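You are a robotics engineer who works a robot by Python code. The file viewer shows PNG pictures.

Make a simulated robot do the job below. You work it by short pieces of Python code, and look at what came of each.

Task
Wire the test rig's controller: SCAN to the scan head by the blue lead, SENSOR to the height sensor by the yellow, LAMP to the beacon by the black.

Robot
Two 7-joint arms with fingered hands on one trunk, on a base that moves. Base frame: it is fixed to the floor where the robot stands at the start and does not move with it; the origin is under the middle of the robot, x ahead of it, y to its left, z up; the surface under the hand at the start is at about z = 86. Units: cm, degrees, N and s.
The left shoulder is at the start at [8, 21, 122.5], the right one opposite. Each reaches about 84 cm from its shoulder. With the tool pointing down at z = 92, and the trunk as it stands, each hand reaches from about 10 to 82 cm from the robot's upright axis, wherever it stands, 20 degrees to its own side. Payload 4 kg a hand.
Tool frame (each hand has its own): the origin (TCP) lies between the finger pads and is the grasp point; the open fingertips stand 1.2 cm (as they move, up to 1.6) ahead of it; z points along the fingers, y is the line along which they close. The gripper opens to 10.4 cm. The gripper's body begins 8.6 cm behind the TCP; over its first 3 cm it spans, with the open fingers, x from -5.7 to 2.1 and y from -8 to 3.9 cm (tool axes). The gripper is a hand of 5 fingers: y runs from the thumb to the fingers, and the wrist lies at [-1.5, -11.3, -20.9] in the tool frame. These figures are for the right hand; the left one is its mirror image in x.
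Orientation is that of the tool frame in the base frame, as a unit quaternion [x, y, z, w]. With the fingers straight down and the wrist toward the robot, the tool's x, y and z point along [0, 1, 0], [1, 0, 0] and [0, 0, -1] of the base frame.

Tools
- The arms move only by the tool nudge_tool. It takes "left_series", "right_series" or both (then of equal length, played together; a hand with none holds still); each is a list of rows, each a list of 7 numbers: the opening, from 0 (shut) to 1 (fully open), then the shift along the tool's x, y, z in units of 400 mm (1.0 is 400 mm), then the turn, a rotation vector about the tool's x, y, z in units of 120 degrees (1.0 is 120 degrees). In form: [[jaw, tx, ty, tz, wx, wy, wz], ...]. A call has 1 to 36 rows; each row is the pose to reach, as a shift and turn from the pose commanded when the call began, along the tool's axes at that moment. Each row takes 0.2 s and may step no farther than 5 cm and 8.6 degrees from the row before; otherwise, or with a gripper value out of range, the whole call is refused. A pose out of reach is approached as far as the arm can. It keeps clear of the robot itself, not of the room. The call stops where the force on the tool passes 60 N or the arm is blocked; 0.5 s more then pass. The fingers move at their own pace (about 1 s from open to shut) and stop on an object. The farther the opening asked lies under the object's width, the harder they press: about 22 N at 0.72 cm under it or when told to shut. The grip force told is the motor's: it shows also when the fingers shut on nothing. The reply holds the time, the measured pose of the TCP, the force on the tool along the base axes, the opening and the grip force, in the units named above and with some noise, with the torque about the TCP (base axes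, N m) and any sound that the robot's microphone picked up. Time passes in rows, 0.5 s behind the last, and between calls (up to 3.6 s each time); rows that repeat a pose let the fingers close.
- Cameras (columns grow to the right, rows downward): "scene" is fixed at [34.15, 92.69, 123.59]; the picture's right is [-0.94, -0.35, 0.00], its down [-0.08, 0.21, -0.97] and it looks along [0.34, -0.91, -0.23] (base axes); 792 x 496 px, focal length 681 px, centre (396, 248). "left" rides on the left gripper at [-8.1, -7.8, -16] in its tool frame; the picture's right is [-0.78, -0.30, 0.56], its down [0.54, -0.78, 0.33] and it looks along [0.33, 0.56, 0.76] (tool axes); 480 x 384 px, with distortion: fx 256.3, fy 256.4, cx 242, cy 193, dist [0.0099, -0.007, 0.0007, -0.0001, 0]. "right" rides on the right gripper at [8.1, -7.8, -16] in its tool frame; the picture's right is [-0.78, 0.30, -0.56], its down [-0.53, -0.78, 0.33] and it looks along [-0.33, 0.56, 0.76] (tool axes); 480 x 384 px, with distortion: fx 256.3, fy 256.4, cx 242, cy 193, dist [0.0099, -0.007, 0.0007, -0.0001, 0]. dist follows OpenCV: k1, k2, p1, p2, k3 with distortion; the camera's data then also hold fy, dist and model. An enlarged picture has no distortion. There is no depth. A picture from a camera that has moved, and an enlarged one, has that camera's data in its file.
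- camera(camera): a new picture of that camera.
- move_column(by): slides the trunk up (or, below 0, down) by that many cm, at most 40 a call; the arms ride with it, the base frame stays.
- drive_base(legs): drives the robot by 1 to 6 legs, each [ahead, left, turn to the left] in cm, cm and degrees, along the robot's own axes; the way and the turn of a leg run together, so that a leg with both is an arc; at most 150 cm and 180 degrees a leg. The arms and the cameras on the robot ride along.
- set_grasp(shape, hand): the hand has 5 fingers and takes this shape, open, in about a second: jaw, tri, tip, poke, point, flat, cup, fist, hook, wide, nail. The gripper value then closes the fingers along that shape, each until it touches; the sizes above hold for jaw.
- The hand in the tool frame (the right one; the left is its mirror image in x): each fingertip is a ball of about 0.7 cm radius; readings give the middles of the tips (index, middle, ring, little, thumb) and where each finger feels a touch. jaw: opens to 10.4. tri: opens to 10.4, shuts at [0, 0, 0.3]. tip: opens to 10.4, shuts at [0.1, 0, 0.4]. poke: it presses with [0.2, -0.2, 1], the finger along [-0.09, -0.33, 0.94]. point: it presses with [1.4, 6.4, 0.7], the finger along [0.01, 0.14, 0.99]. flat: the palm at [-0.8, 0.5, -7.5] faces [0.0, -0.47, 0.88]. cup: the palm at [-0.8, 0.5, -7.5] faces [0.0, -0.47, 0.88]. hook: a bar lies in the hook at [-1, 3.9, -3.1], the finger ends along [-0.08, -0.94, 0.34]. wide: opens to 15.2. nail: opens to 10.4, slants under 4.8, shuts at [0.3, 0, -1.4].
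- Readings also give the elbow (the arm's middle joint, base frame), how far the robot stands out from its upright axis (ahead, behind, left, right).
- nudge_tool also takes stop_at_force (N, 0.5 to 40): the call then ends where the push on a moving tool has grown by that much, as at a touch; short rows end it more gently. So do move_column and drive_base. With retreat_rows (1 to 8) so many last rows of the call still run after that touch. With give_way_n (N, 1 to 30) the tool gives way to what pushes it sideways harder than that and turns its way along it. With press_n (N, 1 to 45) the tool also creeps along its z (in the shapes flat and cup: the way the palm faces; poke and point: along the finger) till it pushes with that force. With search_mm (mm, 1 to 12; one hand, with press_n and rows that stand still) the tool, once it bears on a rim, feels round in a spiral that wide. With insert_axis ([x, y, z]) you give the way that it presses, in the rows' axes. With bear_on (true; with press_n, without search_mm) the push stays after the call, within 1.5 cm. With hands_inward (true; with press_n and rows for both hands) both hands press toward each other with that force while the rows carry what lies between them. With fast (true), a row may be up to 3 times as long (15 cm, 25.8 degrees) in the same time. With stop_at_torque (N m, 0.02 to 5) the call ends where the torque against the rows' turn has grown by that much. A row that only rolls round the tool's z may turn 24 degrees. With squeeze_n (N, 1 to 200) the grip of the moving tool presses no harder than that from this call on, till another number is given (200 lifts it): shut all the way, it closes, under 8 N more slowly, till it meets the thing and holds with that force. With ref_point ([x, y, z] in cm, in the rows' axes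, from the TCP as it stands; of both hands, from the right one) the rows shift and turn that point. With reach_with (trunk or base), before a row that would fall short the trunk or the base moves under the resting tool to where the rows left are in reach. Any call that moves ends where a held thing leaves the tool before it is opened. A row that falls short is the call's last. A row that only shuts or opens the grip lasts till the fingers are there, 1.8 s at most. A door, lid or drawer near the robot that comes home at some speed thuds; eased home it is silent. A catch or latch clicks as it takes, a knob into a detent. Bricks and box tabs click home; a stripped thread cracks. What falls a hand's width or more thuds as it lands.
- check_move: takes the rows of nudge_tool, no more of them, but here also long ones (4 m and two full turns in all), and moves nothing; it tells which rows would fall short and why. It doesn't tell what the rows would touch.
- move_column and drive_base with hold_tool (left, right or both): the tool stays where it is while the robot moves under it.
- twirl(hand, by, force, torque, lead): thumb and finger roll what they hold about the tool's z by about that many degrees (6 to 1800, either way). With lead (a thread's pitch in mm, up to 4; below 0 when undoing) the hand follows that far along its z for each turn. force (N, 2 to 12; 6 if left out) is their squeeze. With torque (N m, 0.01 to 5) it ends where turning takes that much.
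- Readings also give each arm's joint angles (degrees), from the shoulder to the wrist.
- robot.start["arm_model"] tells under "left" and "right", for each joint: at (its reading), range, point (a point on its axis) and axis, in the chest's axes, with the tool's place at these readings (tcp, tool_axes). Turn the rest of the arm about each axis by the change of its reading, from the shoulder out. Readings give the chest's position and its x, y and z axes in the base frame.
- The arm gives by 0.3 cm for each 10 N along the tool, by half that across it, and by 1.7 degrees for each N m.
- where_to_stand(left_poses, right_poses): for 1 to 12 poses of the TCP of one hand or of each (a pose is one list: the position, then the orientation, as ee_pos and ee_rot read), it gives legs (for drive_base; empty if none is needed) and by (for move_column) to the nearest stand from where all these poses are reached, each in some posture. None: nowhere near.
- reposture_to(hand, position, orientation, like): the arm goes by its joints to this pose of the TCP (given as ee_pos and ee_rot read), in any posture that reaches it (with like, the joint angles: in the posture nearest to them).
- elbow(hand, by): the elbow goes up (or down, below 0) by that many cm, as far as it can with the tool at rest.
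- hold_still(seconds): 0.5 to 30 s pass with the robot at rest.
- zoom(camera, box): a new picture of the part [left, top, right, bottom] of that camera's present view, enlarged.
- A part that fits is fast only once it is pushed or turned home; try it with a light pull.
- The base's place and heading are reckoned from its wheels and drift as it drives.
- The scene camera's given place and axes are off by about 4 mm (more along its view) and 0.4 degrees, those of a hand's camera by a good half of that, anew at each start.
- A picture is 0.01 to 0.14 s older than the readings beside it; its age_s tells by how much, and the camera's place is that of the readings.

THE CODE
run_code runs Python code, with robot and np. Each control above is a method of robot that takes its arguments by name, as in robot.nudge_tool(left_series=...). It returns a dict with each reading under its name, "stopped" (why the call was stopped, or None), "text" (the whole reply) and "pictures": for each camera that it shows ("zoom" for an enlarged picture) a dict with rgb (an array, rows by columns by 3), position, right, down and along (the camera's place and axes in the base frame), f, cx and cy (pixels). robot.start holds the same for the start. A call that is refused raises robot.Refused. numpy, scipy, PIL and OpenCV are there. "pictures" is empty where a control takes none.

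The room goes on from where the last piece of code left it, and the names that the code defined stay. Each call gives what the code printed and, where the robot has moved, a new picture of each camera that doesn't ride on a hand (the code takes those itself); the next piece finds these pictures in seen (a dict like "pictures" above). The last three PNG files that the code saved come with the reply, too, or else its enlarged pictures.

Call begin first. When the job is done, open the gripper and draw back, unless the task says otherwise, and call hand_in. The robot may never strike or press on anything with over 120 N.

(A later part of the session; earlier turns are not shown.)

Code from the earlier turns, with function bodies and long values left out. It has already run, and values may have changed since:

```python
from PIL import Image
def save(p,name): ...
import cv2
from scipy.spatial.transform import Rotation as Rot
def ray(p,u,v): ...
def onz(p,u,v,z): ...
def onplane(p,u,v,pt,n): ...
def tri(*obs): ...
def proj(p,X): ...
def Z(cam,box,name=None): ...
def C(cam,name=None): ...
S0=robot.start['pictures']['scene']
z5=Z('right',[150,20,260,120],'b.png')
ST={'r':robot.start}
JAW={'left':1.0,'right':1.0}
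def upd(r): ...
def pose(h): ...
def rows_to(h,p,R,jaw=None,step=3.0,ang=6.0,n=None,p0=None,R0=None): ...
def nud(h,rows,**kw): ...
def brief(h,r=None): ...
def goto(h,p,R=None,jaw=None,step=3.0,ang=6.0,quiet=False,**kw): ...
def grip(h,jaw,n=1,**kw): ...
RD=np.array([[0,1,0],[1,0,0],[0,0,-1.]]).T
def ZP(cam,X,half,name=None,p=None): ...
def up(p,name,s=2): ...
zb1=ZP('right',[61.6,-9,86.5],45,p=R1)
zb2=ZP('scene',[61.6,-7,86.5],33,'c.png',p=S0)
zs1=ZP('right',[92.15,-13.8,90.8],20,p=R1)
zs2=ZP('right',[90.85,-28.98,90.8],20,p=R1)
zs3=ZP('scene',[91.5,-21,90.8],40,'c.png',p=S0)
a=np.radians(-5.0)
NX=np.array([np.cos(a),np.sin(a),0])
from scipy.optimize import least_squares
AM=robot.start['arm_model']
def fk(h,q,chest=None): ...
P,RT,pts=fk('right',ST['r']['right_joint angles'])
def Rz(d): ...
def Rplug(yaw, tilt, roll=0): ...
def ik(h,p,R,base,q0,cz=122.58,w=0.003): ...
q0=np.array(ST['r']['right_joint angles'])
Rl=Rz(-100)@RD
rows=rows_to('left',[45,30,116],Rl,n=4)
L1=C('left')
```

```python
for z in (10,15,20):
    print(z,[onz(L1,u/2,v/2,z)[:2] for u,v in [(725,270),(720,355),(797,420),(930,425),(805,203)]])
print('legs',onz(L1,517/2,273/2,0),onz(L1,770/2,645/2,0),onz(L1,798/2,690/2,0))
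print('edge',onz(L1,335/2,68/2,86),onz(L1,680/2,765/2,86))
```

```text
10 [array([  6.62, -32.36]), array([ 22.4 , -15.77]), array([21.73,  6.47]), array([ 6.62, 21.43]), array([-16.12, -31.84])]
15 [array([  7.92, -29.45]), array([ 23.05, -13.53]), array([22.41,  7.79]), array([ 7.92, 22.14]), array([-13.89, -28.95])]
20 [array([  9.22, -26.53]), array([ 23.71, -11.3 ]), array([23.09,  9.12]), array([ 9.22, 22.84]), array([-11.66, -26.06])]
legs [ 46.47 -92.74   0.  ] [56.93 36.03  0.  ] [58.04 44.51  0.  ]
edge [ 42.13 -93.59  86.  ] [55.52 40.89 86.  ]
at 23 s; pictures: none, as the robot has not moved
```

```python
goto('left',[36,40,120],Rz(-20)@RD,jaw=0.3)
goto('right',[44,-20,106],RD,jaw=0.3)
r=upd(robot.drive_base(legs=[[23,0,-4.7]])); print(r['text'])
```

```text
left pos [35.99, 39.92, 119.93] F [-0.6, -0.2, 0.1] M [0.01, -0.03, 0.04] w 3.05 g 0.1 stop: None
right pos [44.1, -19.94, 106.06] F [0.6, 1.0, -0.2] M [0.03, -0.02, -0.02] w 2.93 g 0.1 stop: None
time: 30.4
left_ee_pos: [61.93, 36.03, 120.07]
left_ee_rot: [0.844, 0.537, -0.002, 0.002]
left_wrist_force: [-0.4, 0.6, -0.2]
left_moment: [-0.02, 0.0, 0.0]
left_width: 3.05
left_gripper_force: 0.0
left_shape: jaw
left_fingertips: [[-0.68, 2.19, 0.41], [1.1, 2.34, 0.34], [2.72, 2.33, 0.03], [4.14, 2.49, -1.16], [0.02, -2.35, 0.27]]
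left_joint angles: [100.8, 96.7, -54.0, 100.4, 113.9, -87.3, -11.5]
left_elbow: [27.8, 49.11, 124.93]
right_ee_pos: [65.14, -24.36, 105.91]
right_ee_rot: [0.736, 0.677, -0.001, 0.0]
right_wrist_force: [0.1, -0.2, -0.7]
right_moment: [0.01, 0.03, -0.02]
right_width: 2.93
right_gripper_force: 0.1
right_shape: tip
right_fingertips: [[-0.01, 2.25, 0.38], [-0.88, -0.39, -4.73], [-2.51, -0.74, -5.46], [-3.61, -0.8, -6.14], [-0.02, -2.32, 0.32]]
right_joint angles: [54.0, 66.7, -62.8, 123.3, 50.2, -102.5, 47.7]
right_elbow: [41.74, -46.39, 109.8]
trunk travel left (down, up): [-60.0, 24.0]
robot x, y, heading: [22.74, -0.91, -4.6]
stands out: [49.0, 27.0, 55.9, 51.5]
chest position: [23.21, -0.87, 122.52]
chest axes: [[0.9967, -0.0809, -0.0028], [0.0809, 0.9967, -0.0005], [0.0028, 0.0003, 1.0]]
at 30 s; pictures: scene
```

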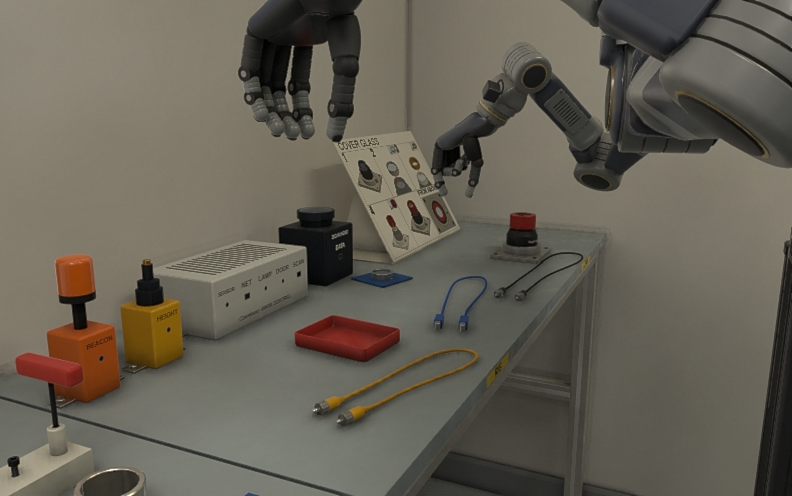

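```python
Rg=Rplug(99,0)
goto('right',[62,-17,96],Rg,jaw=0.3)
V1=C('right'); 
v1a=ZP('right',[63.6,-8.8,87],25,p=V1); v1b=ZP('right',[59.8,-9.5,87],25,p=V1)
goto('right',[57,-3,92],Rg)
goto('right',[57,-3,88],Rg)
r=goto('right',[57,-3,86.5],Rg,step=0.1,stop_at_force=2.5)
print(r['text'])
goto('right',[57,-3,90],Rg)
up(v1a,'a.png');up(v1b,'b.png')
V2=C('right')
def tips(h):
    p,R=pose(h); return np.array([p+R@np.array(t) for t in ST['r'][h+'_fingertips']])
v2=ZP('right',pose('right')[0],45,p=V2)
def mark(p,Xs,name,s=2,rad=None):
    im=cv2.resize(p['rgb'],None,fx=s,fy=s,interpolation=cv2.INTER_CUBIC).copy()
    for X in Xs:
        u,v=(proj(p,X)+0.0)*s
        cv2.drawMarker(im,(int(round(u)),int(round(v))),(255,0,0),cv2.MARKER_CROSS,12,1)
        if rad:
            d=(np.array(X)-p['position'])@p['along']; cv2.circle(im,(int(round(u)),int(round(v))),int(rad*p['f']/d*s),(255,0,0),1)
    Image.fromarray(im).save(name)
T=tips('right'); mark(v2,[T[0],T[4]],'c.png',rad=0.7)
```

```text
right pos [61.96, -16.92, 96.12] F [0.3, 0.5, -0.3] M [0.01, 0.0, 0.0] w 2.93 g 0.0 stop: None
right pos [56.99, -2.96, 91.96] F [-0.1, -0.4, -0.7] M [-0.03, 0.0, 0.0] w 2.93 g 0.1 stop: None
right pos [57.04, -2.9, 87.99] F [-0.3, 0.1, -0.2] M [-0.04, -0.02, 0.0] w 2.93 g 0.1 stop: None
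right pos [57.02, -3.23, 87.26] F [-0.6, 0.2, 1.3] M [0.01, -0.01, -0.01] w 3.16 g 0.1 stop: stopped in row 11 (right hand): the force on the tool changed by as much as was asked; the commanded pose now lies on the row's line, as far along as the tool got
  ERR 0.79 0.1
time: 37.6
left_ee_pos: [61.84, 36.18, 119.95]
left_ee_rot: [0.844, 0.537, -0.001, 0.003]
left_wrist_force: [-0.5, 0.1, -0.3]
left_moment: [-0.01, 0.03, -0.01]
left_width: 3.05
left_gripper_force: 0.1
left_shape: jaw
left_fingertips: [[-0.68, 2.19, 0.41], [1.1, 2.34, 0.34], [2.72, 2.33, 0.03], [4.14
time: 37.6
left_ee_pos: [61.84, 36.18, 119.95]
left_ee_rot: [0.844, 0.537, -0.001, 0.003]
left_wrist_force: [-0.5, 0.1, -0.3]
left_moment: [-0.01, 0.03, -0.01]
left_width: 3.05
left_gripper_force: 0.1
left_shape: jaw
left_fingertips: [[-0.68, 2.19, 0.41], [1.1, 2.34, 0.34], [2.72, 2.33, 0.03], [4.14, 2.49, -1.16], [0.02, -2.35, 0.27]]
left_joint angles: [100.8, 96.7, -54.0, 100.4, 113.9, -87.3, -11.5]
left_elbow: [27.66, 49.15, 125.08]
right_ee_pos: [57.02, -3.23, 87.26]
right_ee_rot: [0.649, 0.761, 0.0, 0.0]
right_wrist_force: [-0.6, 0.2, 1.3]
right_moment: [0.01, -0.01, -0.01]
right_width: 3.16
right_gripper_force: 0.1
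right_shape: tip
right_fingertips: [[-0.01, 2.25, 0.38], [-0.88, -0.39, -4.73], [-2.51, -0.74, -5.46], [-3.61, -0.8, -6.14], [-0.02, -2.32, 0.32]]
right_touch: [[0.32, 2.44, 1.09], -, -, -, [0.32, -2.72, 1.15]]
right_joint angles: [30.4, 39.8, -104.0, 118.5, 4.1, -91.6, 69.9]
right_elbow: [43.95, -35.29, 99.62]
right joints allow a turn about the tool's z of: [30.0, -250.0]
trunk travel left (down, up): [-60.0, 24.0]
robot x, y, heading: [22.73, -0.91, -4.6]
stands out: [42.5, 27.0, 56.0, 38.8]
chest position: [22.9, -0.76, 122.53]
chest axes: [[0.9967, -0.0807, -0.0014], [0.0807, 0.9967, -0.0011], [0.0015, 0.001, 1.0]]
stopped in row 11 (right hand): the force on the tool changed by as much as was asked; the commanded pose now lies on the row's line, as far along as the tool got
right pos [57.14, -2.92, 89.92] F [-0.3, -1.0, -0.5] M [0.0, 0.01, 0.01] w 3.07 g 0.0 stop: None
at 39 s; pictures: scene, a.png, b.png, c.png
```

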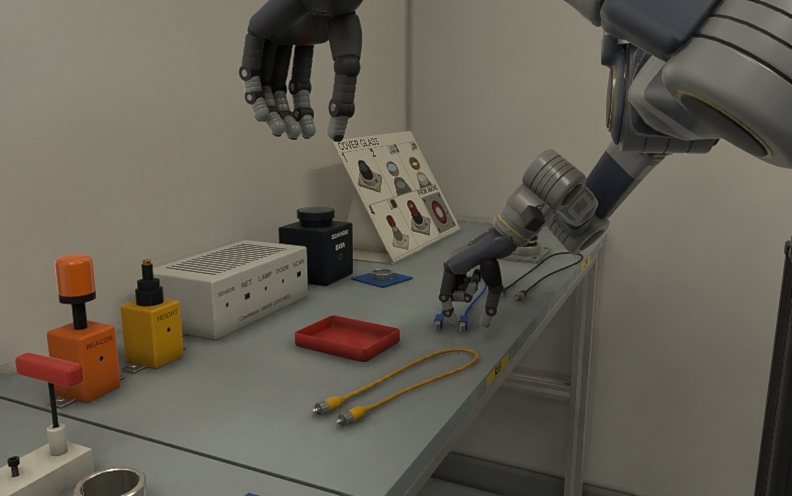

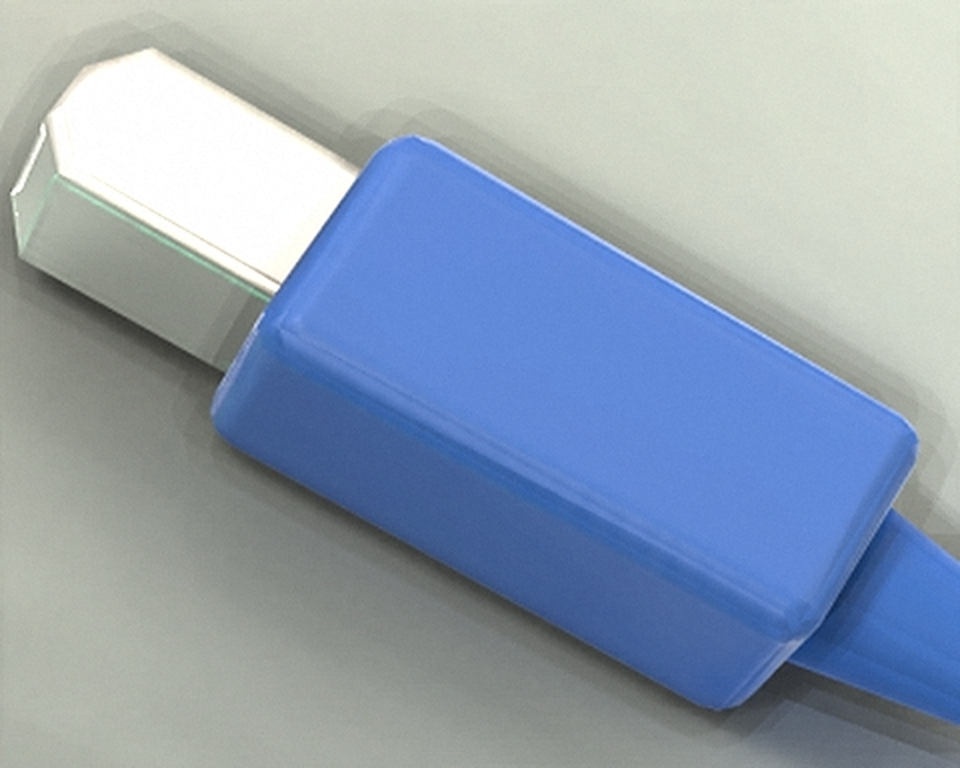

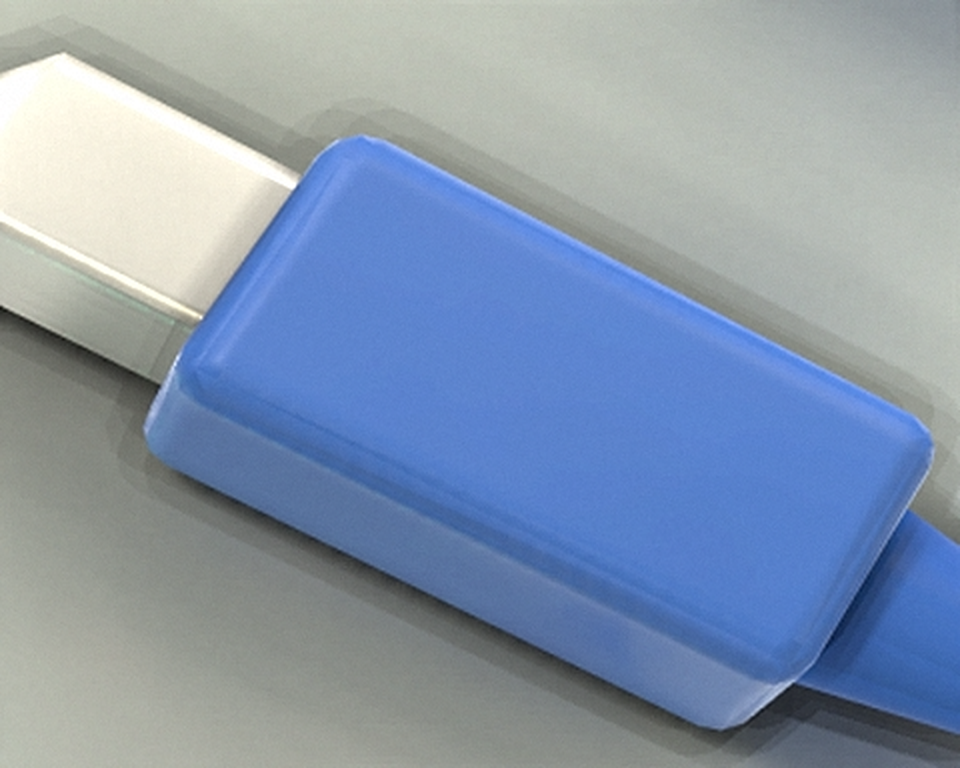

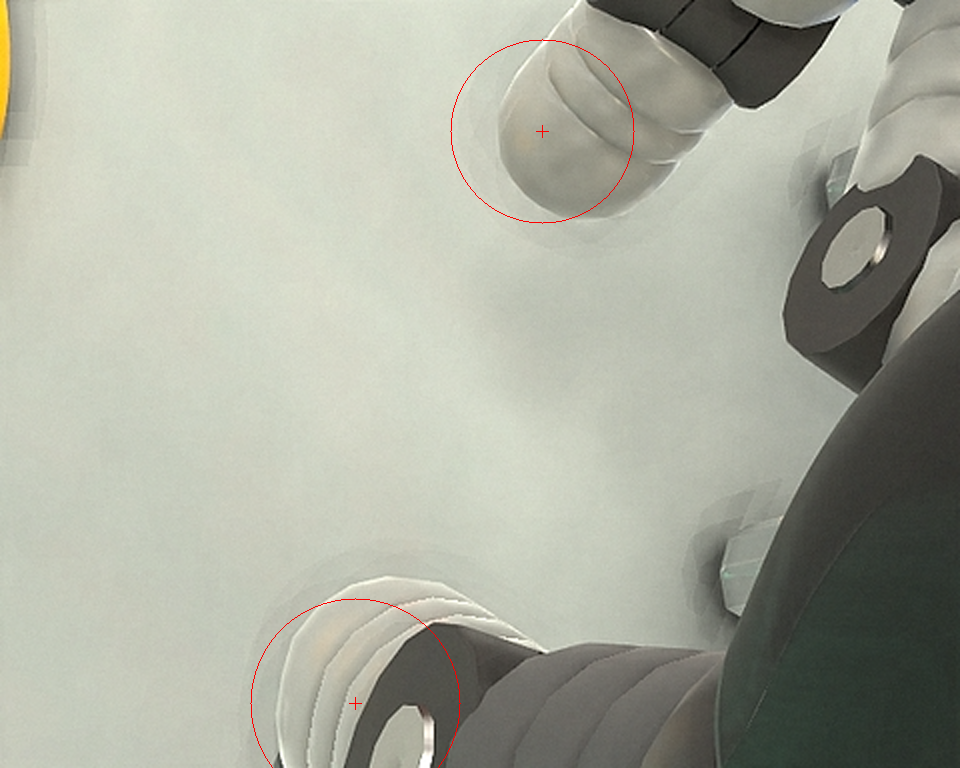

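```python
SOCK={'SCAN':np.array([92.17,-13.85,90.8]),'DOOR':np.array([92.6,-8.75,90.8]),'LAMP':np.array([93.04,-3.7,90.8]),'NET':np.array([93.46,1.3,90.8]),'SENSOR':np.array([93.9,6.3,90.8]),'DATA':np.array([90.85,-29.05,90.8])}
CAL=[]
def calview(h,names,half=20):
    p=C(h); out=[]
    for n in names:
        u,v=proj(p,SOCK[n])
        if (SOCK[n]-p['position'])@p['along']>0 and 12<u<468 and 12<v<372:
            z=ZP(h,SOCK[n],half,p=p); out.append((n,z))
    CAL.append((h,p,out)); return p
goto('right',[60,-8,98],Rg)
ims=[]
for pos,yaw,tilt,roll in [([76,-16,97],90,0,0),([78,-12,98],70,30,0),([78,-14,98],30,35,0),([79,-10,96],-5,45,0)]:
    goto('right',pos,Rplug(yaw,tilt,roll)); print(ST['r']['right_joint angles'],ST['r']['right_elbow'])
    ims.append(calview('right',list(SOCK))['rgb'])
Image.fromarray(np.vstack([np.hstack(ims[:2]),np.hstack(ims[2:])])).save('a.png')
print([[n for n,z in c[2]] for c in CAL])
```

```text
right pos [59.93, -8.27, 98.28] F [0.1, 0.1, -0.5] M [0.0, 0.0, 0.03] w 3.08 g 0.0 stop: None
  ERR 0.4 0.1
time: 40.0
left_ee_pos: [61.84, 36.16, 119.96]
left_ee_rot: [0.844, 0.537, -0.001, 0.002]
left_wrist_force: [0.4, 0.4, -0.2]
left_moment: [0.01, 0.0, -0.01]
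left_width: 3.05
left_gripper_force: 0.1
left_shape: jaw
left_fingertips: [[-0.68, 2.19, 0.41], [1.1, 2.34, 0.34], [2.72, 2.33, 0.03], [4.14, 2
right pos [76.28, -15.95, 96.94] F [-0.2, 0.6, 0.7] M [0.01, -0.02, -0.02] w 3.08 g 0.1 stop: None
[32.7, 57.4, -69.1, 98.1, 31.4, -85.9, 44.1] [47.8, -38.87, 105.74]
right pos [77.69, -11.98, 97.97] F [-0.2, 0.0, 0.2] M [-0.03, 0.01, -0.03] w 3.08 g 0.1 stop: None
  ERR 0.31 0.3
time: 43.3
left_ee_pos: [61.83, 36.17, 119.96]
left_ee_rot: [0.844, 0.537, -0.001, 0.002]
left_wrist_force: [-0.5, 0.1, -1.0]
left_moment: [0.01, 0.0, -0.03]
left_width: 3.05
left_gripper_force: 0.1
left_shape: jaw
left_fingertips: [[-0.68, 2.19, 0.41], [1.1, 2.34, 0.34], [2.72, 2.33, 0.03], [4.14, 
[34.2, 43.1, -61.5, 102.0, 24.8, -75.0, 66.1] [43.54, -36.23, 99.95]
right pos [77.84, -14.01, 97.99] F [-0.1, -0.6, 0.5] M [0.01, 0.0, -0.01] w 3.08 g 0.1 stop: None
[19.2, 39.4, -60.4, 102.3, -8.3, -96.4, 107.7] [45.4, -31.55, 98.8]
right pos [79.03, -9.83, 96.05] F [-0.8, 0.8, -0.1] M [-0.01, 0.03, -0.01] w 3.08 g 0.0 stop: None
[-10.6, 45.8, -51.2, 75.3, -23.0, -114.2, 147.0] [49.8, -21.86, 100.58]
[['SCAN', 'DOOR', 'LAMP', 'NET', 'DATA'], ['SCAN', 'DOOR', 'LAMP', 'NET', 'SENSOR', 'DATA'], ['SCAN', 'DOOR', 'LAMP', 'NET', 'DATA'], ['SCAN', 'DOOR', 'LAMP', 'DATA']]
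at 47 s; pictures: scene, a.png
```

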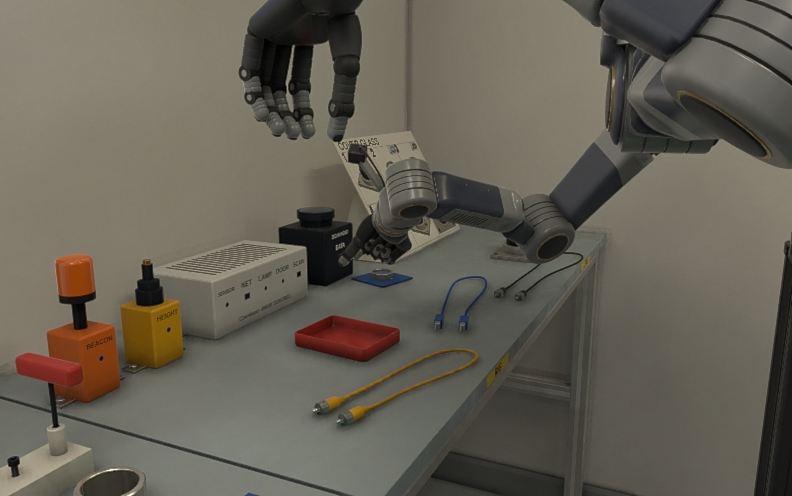

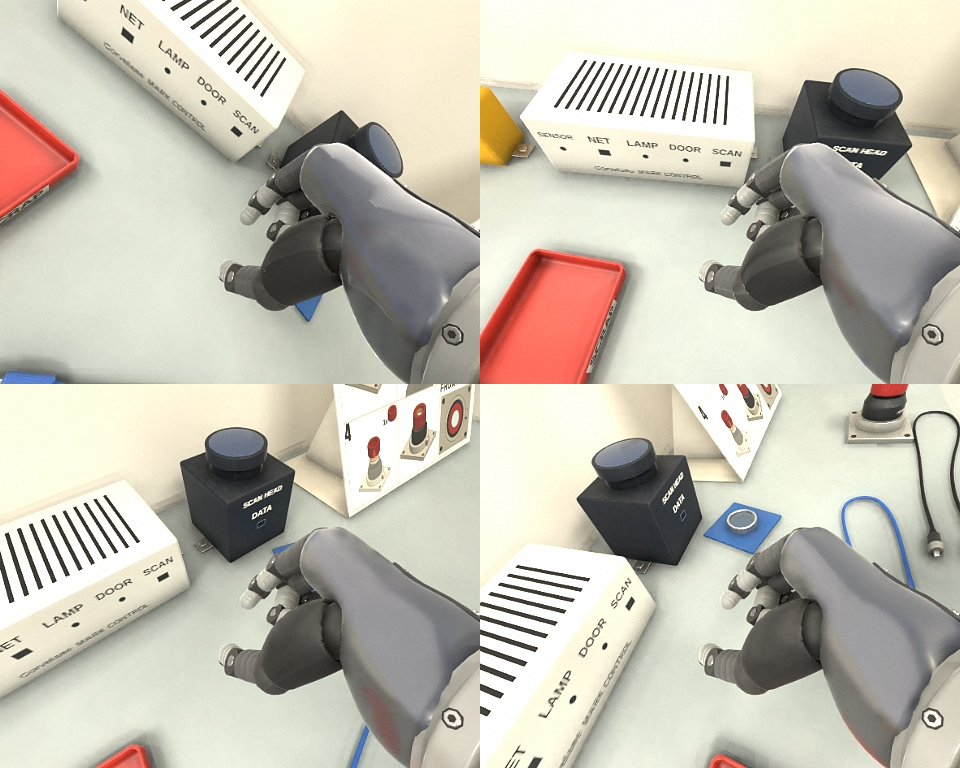

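```python
CMD={}
def meanpose(h,n=5):
    Ps=[];Qs=[]
    for i in range(n):
        upd(robot.hold_still(seconds=0.5)); Ps.append(ST['r'][h+'_ee_pos']); Qs.append(ST['r'][h+'_ee_rot'])
    return np.mean(Ps,0),Rot.from_quat(Qs).mean().as_matrix(),np.std(Ps,0)
def sync(h,n=5):
    p,R,s=meanpose(h,n); CMD[h]=(p,R); return s
print(sync('right',10),CMD['right'][0])
def goto(h,p,R=None,jaw=None,step=3.0,ang=6.0,quiet=False,hold=0,**kw):
    p=np.array(p,float)
    if h not in CMD: sync(h,3)
    if R is None: R=CMD[h][1]
    while True:
        p0,R0=CMD[h]
        rows=rows_to(h,p,R,jaw,step,ang,p0=p0,R0=R0); rows+= [rows[-1]]*hold
        rr=rows[:36]
        r=nud(h,rr,**kw)
        if r['stopped'] or any(k in kw for k in ('press_n','give_way_n')):
            CMD[h]=pose(h); break
        CMD[h]=(p0+R0@np.array(rr[-1][1:4])*40, R0@Rot.from_rotvec(np.array(rr[-1][4:7])*120,degrees=True).as_matrix())
        if len(rows)<=36: break
    p1,R1=pose(h); e=np.linalg.norm(p1-p); a=np.degrees(Rot.from_matrix(R1.T@R).magnitude())
    if not quiet: brief(h,r)
    if e>0.35 or a>1.5: print('  ERR',p1-p,round(a,1))
    extra=[l for l in r['text'].split('\n') if any(k in l for k in ('sound','short','heard','click','thud'))]
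    if extra: print(extra)
    return r
for pos,yaw,tilt,roll in [([82,-14,98],10,30,15),([80,-22,99],40,40,-10),([72,-20,100],75,40,0),([74,-8,102],60,15,10),([80,-6,100],55,30,-10),([68,-22,102],95,10,0),([62,-17,100],99,0,0)]:
    goto('right',pos,Rplug(yaw,tilt,roll),hold=2); calview('right',list(SOCK))
print([[n for n,z in c[2]] for c in CAL])
print(C('right')['position'],C('right')['position'],C('right')['position'])
```

```text
[0.   0.01 0.  ] [79.02 -9.89 95.85]
right pos [82.14, -13.93, 98.13] F [0.2, -0.1, -0.7] M [0.0, -0.02, 0.02] w 3.08 g 0.1 stop: None
right pos [80.1, -22.2, 98.77] F [0.1, 0.0, -0.6] M [0.0, -0.01, -0.02] w 3.08 g 0.0 stop: None
right pos [72.11, -20.2, 100.08] F [0.5, -0.2, -0.2] M [-0.02, -0.01, 0.01] w 3.08 g 0.1 stop: None
right pos [74.14, -8.34, 102.18] F [0.0, 0.0, -0.5] M [0.01, 0.02, 0.01] w 3.08 g 0.0 stop: None
  ERR [ 0.14 -0.34  0.18] 0.4
right pos [80.09, -6.11, 100.06] F [-0.3, -0.2, 0.2] M [-0.01, 0.0, -0.02] w 3.08 g 0.0 stop: None
right pos [67.93, -22.16, 101.99] F [0.5, -0.3, -0.2] M [-0.01, -0.02, 0.02] w 3.08 g 0.0 stop: None
right pos [62.05, -17.29, 99.91] F [0.2, 0.3, -0.8] M [0.0, 0.02, 0.02] w 3.08 g 0.1 stop: None
[['SCAN', 'DOOR', 'LAMP', 'NET', 'DATA'], ['SCAN', 'DOOR', 'LAMP', 'NET', 'SENSOR', 'DATA'], ['SCAN', 'DOOR', 'LAMP', 'NET', 'DATA'], ['SCAN', 'DOOR', 'LAMP', 'DATA'], ['SCAN', 'DOOR', 'LAMP', 'NET', 'DATA'], ['SCAN', 'DOOR', 'LAMP', 'DATA'], ['SCAN', 'DOOR', 'LAMP', 'NET', 'SENSOR', 'DATA'], ['SCAN', 'DOOR', 'LAMP', 'NET', 'SENSOR', 'DATA'], ['SCAN', 'DOOR', 'LAMP', 'NET', 'SENSOR', 'DATA'], ['SCAN', 'DOOR', 'LAMP', 'NET', 'SENSOR', 'DATA'], ['SCAN', 'DOOR', 'LAMP', 'NET', 'DATA']]
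[ 53.23 -10.55 116.03] [ 53.23 -10.55 116.03] [ 53.23 -10.55 116.03]
at 64 s; pictures: scene, 148_zoom.png, 149_zoom.png, 150_zoom.png
```

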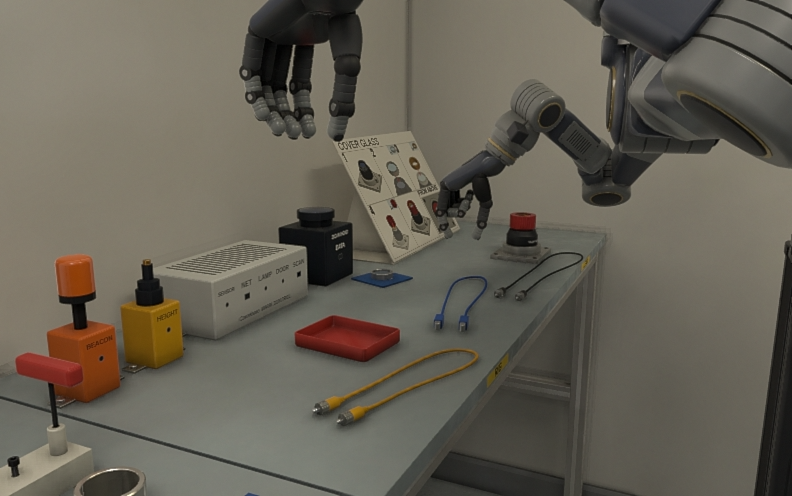

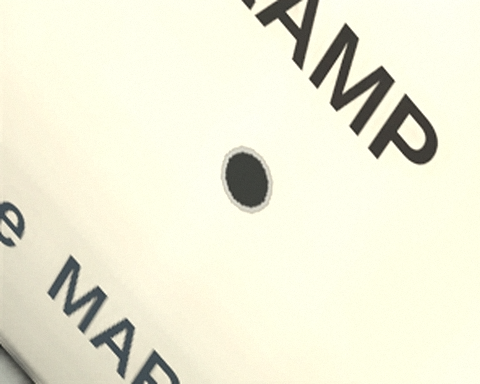

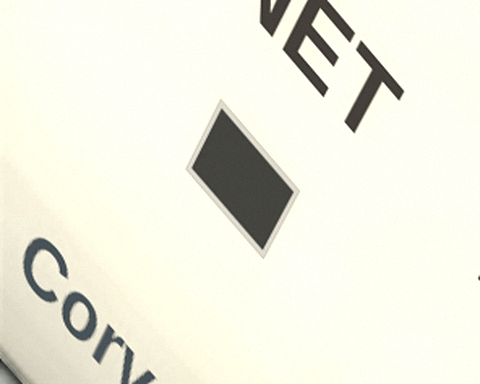

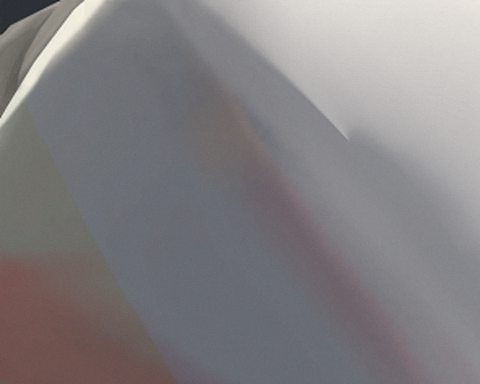

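```python
def blob(z,X,dark=True):
    g=cv2.cvtColor(z['rgb'],cv2.COLOR_RGB2GRAY).astype(float); u,v=proj(z,X)
    bg=np.median(g); m=(g<bg*0.6).astype(np.uint8)
    n,lab,st,cen=cv2.connectedComponentsWithStats(m)
    best=None
    for i in range(1,n):
        if st[i,4]<150: continue
        x,y,w,h=st[i,:4]
        if x==0 or y==0 or x+w>=g.shape[1] or y+h>=g.shape[0]: continue
        cnt=cv2.findContours((lab==i).astype(np.uint8),cv2.RETR_EXTERNAL,cv2.CHAIN_APPROX_NONE)[0][0]
        sol=st[i,4]/max(cv2.contourArea(cv2.convexHull(cnt)),1)
        d=np.hypot(cen[i][0]-u,cen[i][1]-v)
        if sol>0.95 and d<80 and (best is None or d<best[0]): best=(d,cen[i]+0.5)
    return None if best is None else best[1]
OBS=[]
for k,(h,p,out) in enumerate(CAL):
    for n,z in out:
        if n=='DATA': continue
        c=blob(z,SOCK[n])
        if c is not None: OBS.append((k,n,z,c))
print(len(OBS))
def corr(p,x):
    M=np.array([p['right'],p['down'],p['along']]).T
    M2=M@Rot.from_rotvec(x[3:6],degrees=True).as_matrix()
    q=dict(p); q['position']=np.array(p['position'])+M@x[:3]; q['right'],q['down'],q['along']=M2.T
    return q
names=['SCAN','DOOR','LAMP','NET','SENSOR']
def res(x,obs,pri=True):
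    r=[]
    for k,n,z,c in obs:
        X=x[6+3*names.index(n):9+3*names.index(n)]; q=corr(z,x[:6]); d=(X-q['position'])@q['along']
        r+=list((proj(q,X)-c)/z['f']*d)
    return np.r_[r,x[:3]*0.03/0.25,x[3:6]*0.03/0.25] if pri else np.array(r)
x0=np.r_[np.zeros(6),np.concatenate([SOCK[n] for n in names])]
for obs in (OBS,[o for o in OBS if o[0]>=4]):
    s=least_squares(res,x0,args=(obs,)); print(s.x[:6]); print(s.x[6:].reshape(-1,3)); rr=res(s.x,obs,False).reshape(-1,2); print('rms',rr.std())
    for k in sorted(set(o[0] for o in obs)): print(k,rr[[o[0]==k for o in obs]].mean(0))
    print(np.sqrt(np.diag(np.linalg.inv(s.jac.T@s.jac)))[:9]*rr.std())
```

```text
32
[-0.    0.06  0.28  0.14 -0.79  0.16]
[[ 91.29 -13.41  90.94]
 [ 91.75  -8.42  90.96]
 [ 92.19  -3.43  90.99]
 [ 92.64   1.56  91.03]
 [ 93.11   6.56  91.01]]
rms 0.049237172355271176
0 [0.02 0.04]
1 [-0.05  0.01]
6 [0.01 0.09]
7 [ 0.03 -0.04]
8 [ 0.01 -0.04]
9 [-0.  -0.1]
10 [-0.02  0.06]
[0.09 0.08 0.11 0.09 0.12 0.12 0.08 0.04 0.07]
[ 0.19 -0.38  0.19 -0.37 -0.87  0.21]
[[ 91.36 -13.52  91.04]
 [ 91.8   -8.54  91.08]
 [ 92.27  -3.56  91.1 ]
 [ 92.75   1.43  91.11]
 [ 93.26   6.47  91.07]]
rms 0.04403951835351343
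6 [-0.    0.06]
7 [ 0.   -0.02]
8 [ 0.01 -0.03]
9 [-0.01 -0.08]
10 [-0.    0.07]
[0.15 0.13 0.12 0.15 0.19 0.12 0.08 0.06 0.08]
at 64 s; pictures: none, as the robot has not moved
```

```python
s=least_squares(res,x0,args=(OBS,)); xs=s.x
OBS=[]
for k,(h,p,out) in enumerate(CAL):
    for n,z in out:
        if n=='DATA': continue
        c=blob(corr(z,xs[:6]),xs[6+3*names.index(n):9+3*names.index(n)])
        if c is not None: OBS.append((k,n,z,c))
print(len(OBS),sorted(set(o[0] for o in OBS)))
TT=[(v2,T[0],np.array([588,132])/2),(v2,T[4],np.array([388,685])/2)]
def res2(x,obs,wt=0.5):
    r=list(res(x,obs))
    for z,X,c in TT:
        q=corr(z,x[:6]); d=(X-q['position'])@q['along']; r+=list((proj(q,X)-c)/z['f']*d*wt)
    return np.array(r)
for wt in (0,0.7):
    s=least_squares(res2,xs,args=(OBS,wt)); print(s.x[:6]); print(s.x[6:].reshape(-1,3)); rr=res(s.x,OBS,False).reshape(-1,2); print('rms',rr.std(),res2(s.x,OBS,1)[-4:])
    for k in sorted(set(o[0] for o in OBS)): print(k,rr[[o[0]==k for o in OBS]].mean(0))
tiles=[z['rgb'] for k in (2,3,4,5) for n,z in CAL[k][2] if n=='DATA']
Image.fromarray(np.vstack([np.hstack(tiles[:2]),np.hstack(tiles[2:])])).save('a.png')
```

```text
45 [0, 1, 2, 3, 4, 5, 6, 7, 8, 9, 10]
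[-0.21  0.2   0.11  0.29 -0.6  -0.01]
[[ 91.16 -13.27  91.  ]
 [ 91.6   -8.28  91.01]
 [ 92.02  -3.29  91.04]
 [ 92.59   1.74  90.96]
 [ 93.04   6.75  90.94]]
rms 0.05577916329846569 [ 0.08 -0.09  0.17  0.05]
0 [ 0.04 -0.01]
1 [-0.06  0.02]
2 [0.02 0.02]
3 [-0.09 -0.  ]
4 [-0.01 -0.07]
5 [0.08 0.02]
6 [-0.02  0.1 ]
7 [0.06 0.  ]
8 [ 0.   -0.02]
9 [-0.   -0.13]
10 [-0.02  0.05]
[-0.14  0.18  0.12  0.26 -0.69  0.  ]
[[ 91.15 -13.28  91.02]
 [ 91.59  -8.29  91.03]
 [ 92.01  -3.31  91.07]
 [ 92.58   1.73  90.98]
 [ 93.03   6.74  90.97]]
rms 0.05600449280325586 [ 0.04 -0.08  0.13  0.06]
0 [ 0.03 -0.  ]
1 [-0.07  0.02]
2 [0.02 0.02]
3 [-0.09 -0.01]
4 [-0.02 -0.07]
5 [0.08 0.02]
6 [-0.01  0.1 ]
7 [0.06 0.01]
8 [ 0.   -0.02]
9 [-0.   -0.13]
10 [-0.02  0.04]
at 64 s; pictures: a.png
```

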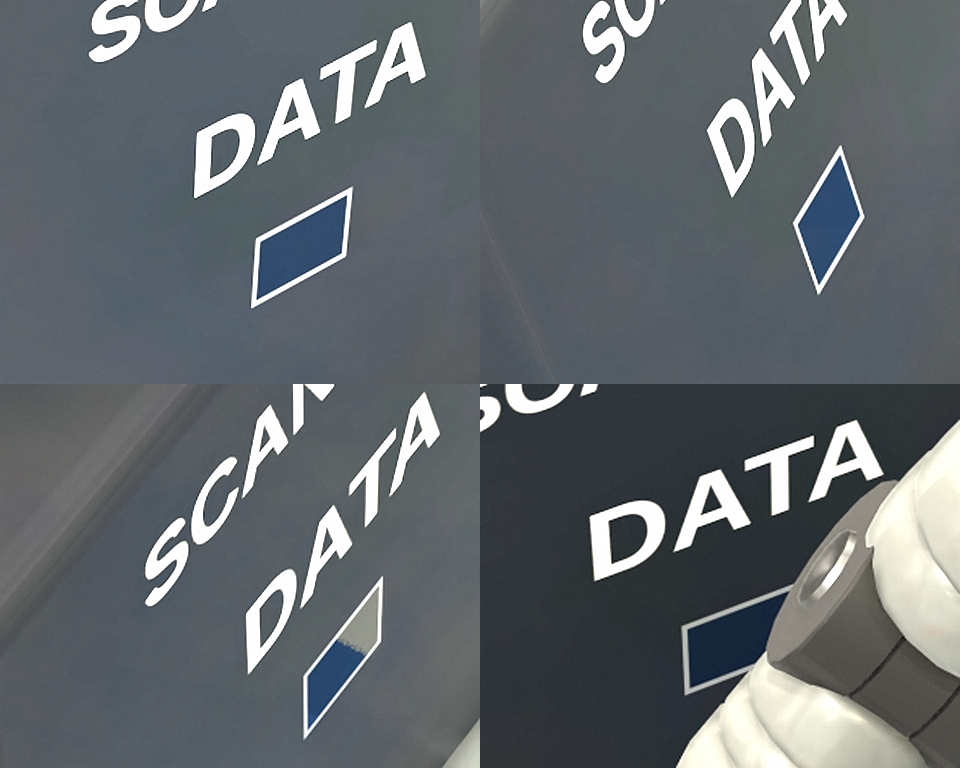

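```python
XC={'right':s.x[:6].copy()}
for i,n in enumerate(names): SOCK[n]=s.x[6+3*i:9+3*i].copy()
dz=[corr(z,XC['right']) for k in (2,3,4,5) for n,z in CAL[k][2] if n=='DATA']
print(tri((dz[0],302,247),(dz[1],349,220),(dz[2],343,274)))
a=np.radians(-5.3); NX=np.array([np.cos(a),np.sin(a),0]); NY=np.array([-np.sin(a),np.cos(a),0]); UP=np.array([0,0,1.])
for z,uv in zip(dz,[(302,247),(349,220),(343,274)]): print(onz(z,*uv,91.02),onplane(z,*uv,SOCK['SCAN'],NX))
def Z(cam,box,name=None):
    p=robot.zoom(camera=cam,box=[int(b) for b in box])['pictures']['zoom']
    if cam in XC: p=corr(p,XC[cam])
    if name: save(p,name)
    return p
def C(cam,name=None):
    p=robot.camera(camera=cam)['pictures'][cam]
    if cam in XC: p=corr(p,XC[cam])
    if name: save(p,name)
    return p
TZ=86.08
def body(z,pts,h):
    P=np.array([onz(z,u/2,v/2,TZ+h) for u,v in pts]); c=P.mean(0); d=(P[0]+P[3]-P[1]-P[2])/2
    print(c,'yaw',np.degrees(np.arctan2(d[1],d[0])).round(1),np.linalg.norm(P-np.roll(P,1,0),axis=1)); return c,np.degrees(np.arctan2(d[1],d[0]))
cA,yA=body(corr(v1a,XC['right']),[(402,122),(930,432),(800,650),(255,330)],1.52)
cB,yB=body(corr(v1b,XC['right']),[(345,120),(945,435),(790,700),(170,378)],1.52)
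```

```text
(array([ 89.74, -28.18,  91.07]), [0.02, 0.03, 0.01])
[ 89.8  -28.22  91.02] [ 89.77 -28.18  91.07]
[ 89.74 -28.22  91.02] [ 89.76 -28.26  90.99]
[ 89.76 -28.22  91.02] [ 89.76 -28.22  91.02]
[63.44 -8.98 87.6 ] yaw 99.0 [1.33 2.96 1.38 2.96]
[59.46 -9.65 87.6 ] yaw 98.9 [1.34 2.97 1.39 2.96]
at 64 s; pictures: none, as the robot has not moved
```

```python
SOCK['DATA']=np.array([89.76,-28.21,91.03])
def path(h,Ps,R=None,jaw=None,**kw):
    p0,R0=CMD[h]
    if R is None: R=R0
    if jaw is None: jaw=JAW[h]
    w=Rot.from_matrix(R0.T@R).as_rotvec(degrees=True)
    rows=[[float(jaw)]+list(map(float,R0.T@(np.array(p)-p0)/40))+list(map(float,w/120)) for p in Ps]
    r=nud(h,rows,**kw)
    CMD[h]=pose(h) if r['stopped'] else (np.array(Ps[-1]),R)
    brief(h,r); return r
def dens(pts,step):
    pts=np.array(pts,float); out=[]
    for a_,b_ in zip(pts[:-1],pts[1:]):
        n=int(np.ceil(np.linalg.norm(b_-a_)/step)); out+=[a_+(b_-a_)*k/n for k in range(1,n+1)]
    return out
def settle(h,p,R=None,n=2,tol=0.06):
    # bring the measured position onto p
    p=np.array(p,float)
    for i in range(n):
        upd(robot.hold_still(seconds=0.5)); e=p-pose(h)[0]
        if np.linalg.norm(e)<tol: break
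        goto(h,CMD[h][0]+e,R,quiet=True,hold=1)
    upd(robot.hold_still(seconds=0.5)); print('settled err',pose(h)[0]-p)
    CMD[h]=(pose(h)[0],CMD[h][1])
Rg=Rplug(99,0); e=Rg[:,1]; ax=Rg[:,0]
goto('right',[65,-9,93],Rg,jaw=0.55,hold=3)
th=np.array(ST['r']['right_fingertips'][4]); print(th,ST['r']['right_fingertips'][0])
piv=np.array([cA[0],cA[1],TZ])+0.66*e-0.3*ax
def tcp_for(s_,h_): return piv+s_*e+h_*UP-Rg@th
goto('right',tcp_for(-2.55,3.0),Rg,hold=2); settle('right',tcp_for(-2.55,3.0))
goto('right',tcp_for(-2.55,1.05),Rg,step=0.3,stop_at_force=3,hold=1); settle('right',tcp_for(-2.55,1.05))
ZP('scene',[62,-9,87.5],45,'a.png',p=S0); up(ZP('right',[62,-9,87],50),'b.png')
```

```text
right pos [64.88, -9.22, 93.02] F [0.1, -0.6, -0.3] M [0.0, 0.04, 0.03] w 5.42 g 0.0 stop: None
[ 0.02 -3.61  0.3 ] [0.03, 3.54, 0.4]
right pos [65.22, -9.17, 89.35] F [0.1, -0.3, -0.5] M [0.0, -0.04, 0.02] w 5.42 g 0.0 stop: None
settled err [-0.02  0.1  -0.09]
right pos [65.34, -9.06, 87.57] F [0.0, -0.4, -0.6] M [0.01, 0.01, -0.02] w 5.42 g 0.1 stop: None
settled err [-0.04  0.03  0.01]
at 73 s; pictures: scene, a.png, b.png
```

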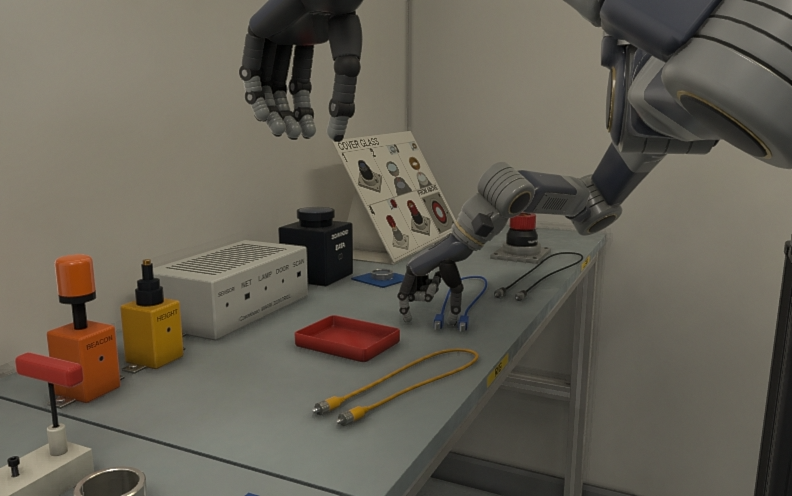

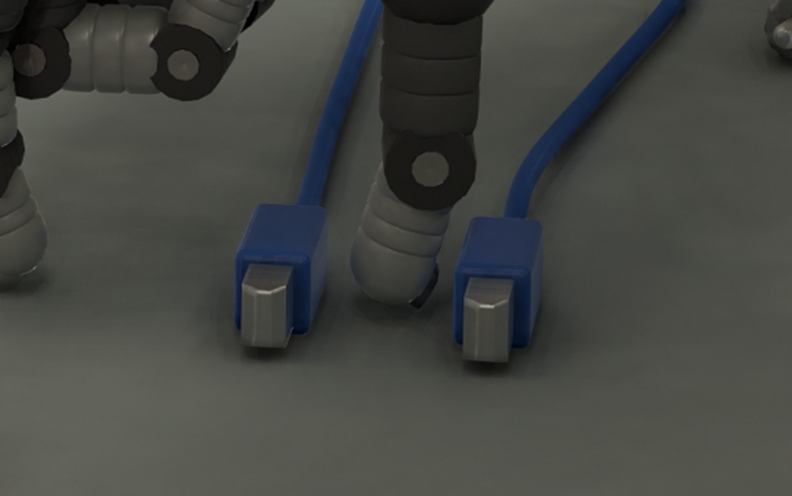

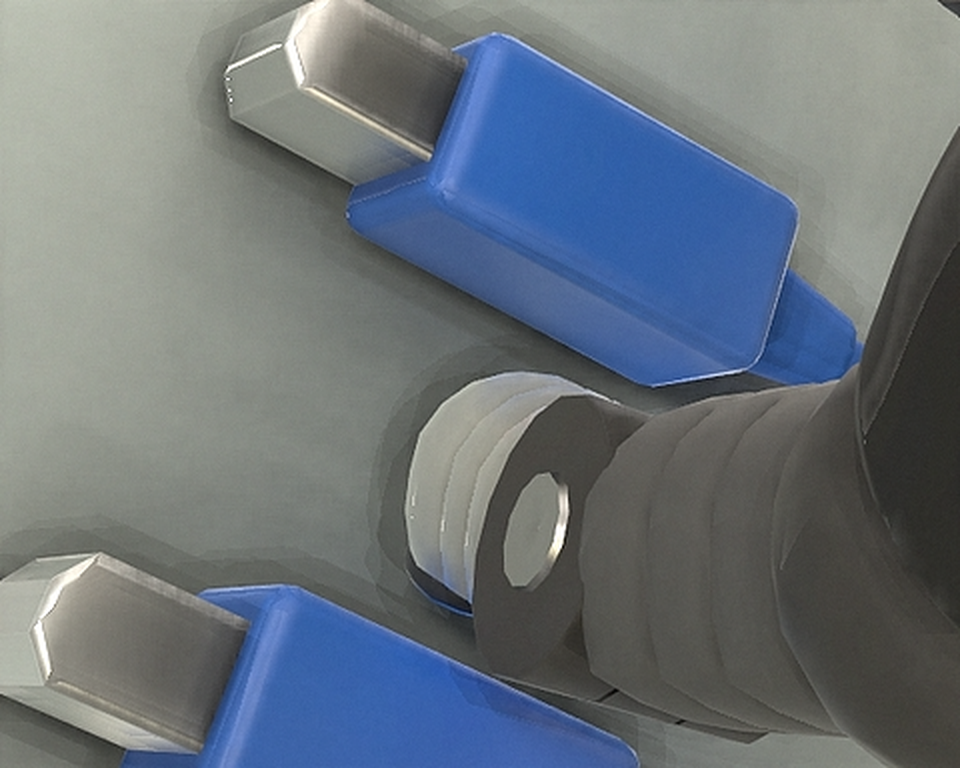

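```python
pts=[tcp_for(*q) for q in [(-2.55,1.05),(-2.25,1.1),(-2.08,1.22),(-1.5,1.68)]]
path('right',dens(pts,0.12))
ZP('scene',[63,-9,87.5],45,'a.png',p=S0)
```

```text
right pos [66.18, -8.95, 87.93] F [-0.5, -0.6, -0.6] M [0.0, -0.02, 0.01] w 5.43 g 0.0 stop: None
at 76 s; pictures: scene, a.png
```

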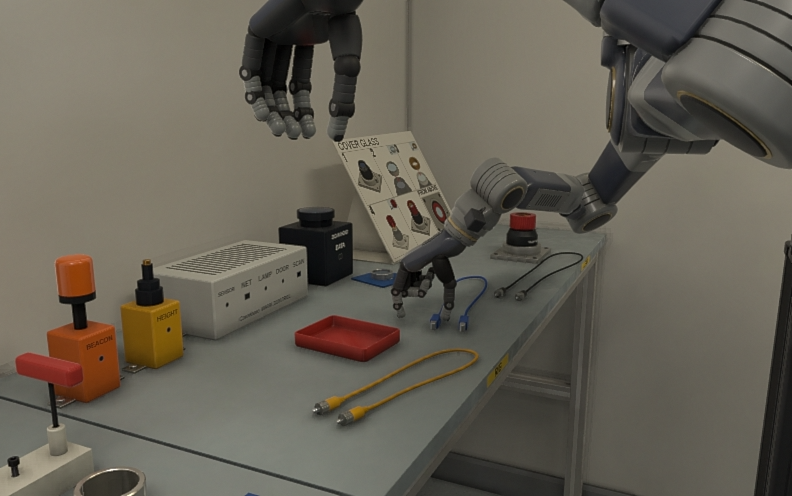

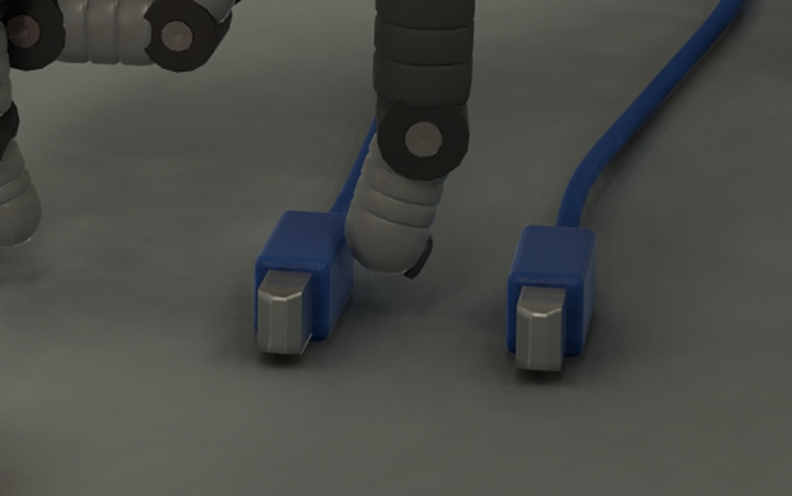

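```python
goto('right',CMD['right'][0]-0.4*e+0.2*UP,Rg,quiet=True)
goto('right',CMD['right'][0]+2.5*UP,Rg,quiet=True)
goto('right',[64.5,-12,91],Rg,hold=3)
w1=ZP('right',[64,-8.8,87],35); up(w1,'a.png')
```

```text
right pos [64.3, -12.02, 90.85] F [0.1, 0.3, 0.3] M [0.01, 0.01, 0.0] w 5.43 g 0.1 stop: None
at 79 s; pictures: scene, a.png
```

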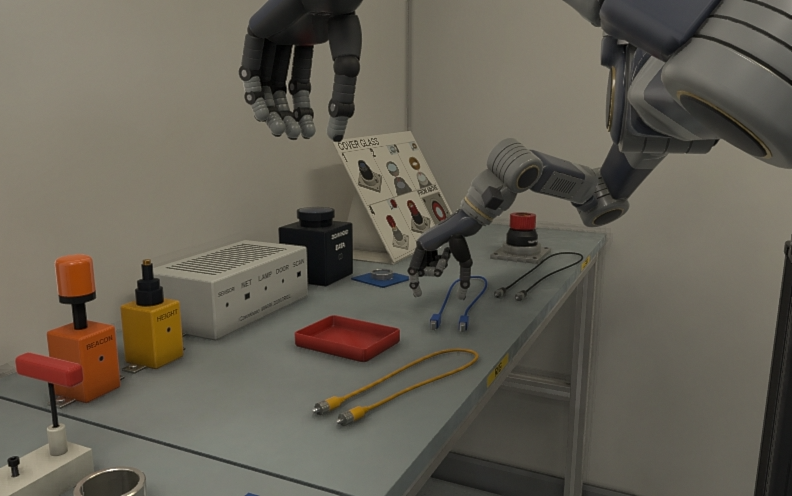

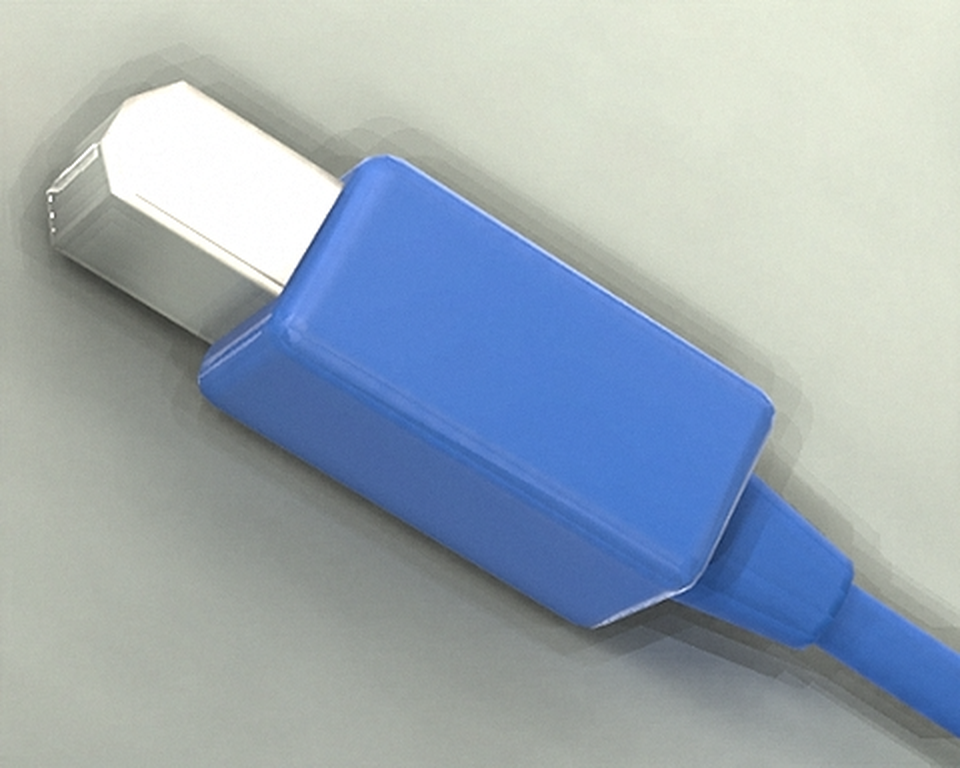

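```python
cA,yA=body(w1,[(372,143),(783,402),(695,595),(268,335)],1.52)
Rg=Rplug(yA,0); e=Rg[:,1]; ax=Rg[:,0]
goto('right',[60,-10,91.5],Rg,jaw=0.8,hold=4)
th=np.array(ST['r']['right_fingertips'][0]); print(th)
piv=np.array([cA[0],cA[1],TZ])+0.66*e-0.15*ax
goto('right',tcp_for(-0.4,3.0),Rg,hold=2); settle('right',tcp_for(-0.4,3.0))
r=goto('right',tcp_for(-0.4,2.0),Rg,step=0.06,stop_at_force=2.0)
print(r.get('right_touch'), pose('right')[0]-tcp_for(-0.4,2.3))
ZP('scene',[64,-9,87.5],45,'a.png',p=S0)
```

```text
[64.05 -8.9  87.6 ] yaw 97.3 [1.34 2.97 1.34 2.96]
right pos [60.0, -10.11, 91.52] F [-0.4, 0.6, -0.1] M [0.02, 0.0, 0.0] w 8.35 g 0.0 stop: None
[0.   4.81 0.46]
right pos [59.44, -9.5, 89.6] F [0.6, -0.3, -0.2] M [-0.01, 0.0, 0.0] w 8.35 g 0.0 stop: None
settled err [-0.07 -0.01  0.08]
right pos [59.82, -9.5, 88.5] F [-0.3, -0.1, 2.6] M [0.0, -0.13, 0.0] w 8.36 g 0.0 stop: None
[[0.05, 4.95, 1.01], None, None, None, None] [ 0.27  0.13 -0.34]
at 87 s; pictures: scene, a.png
```

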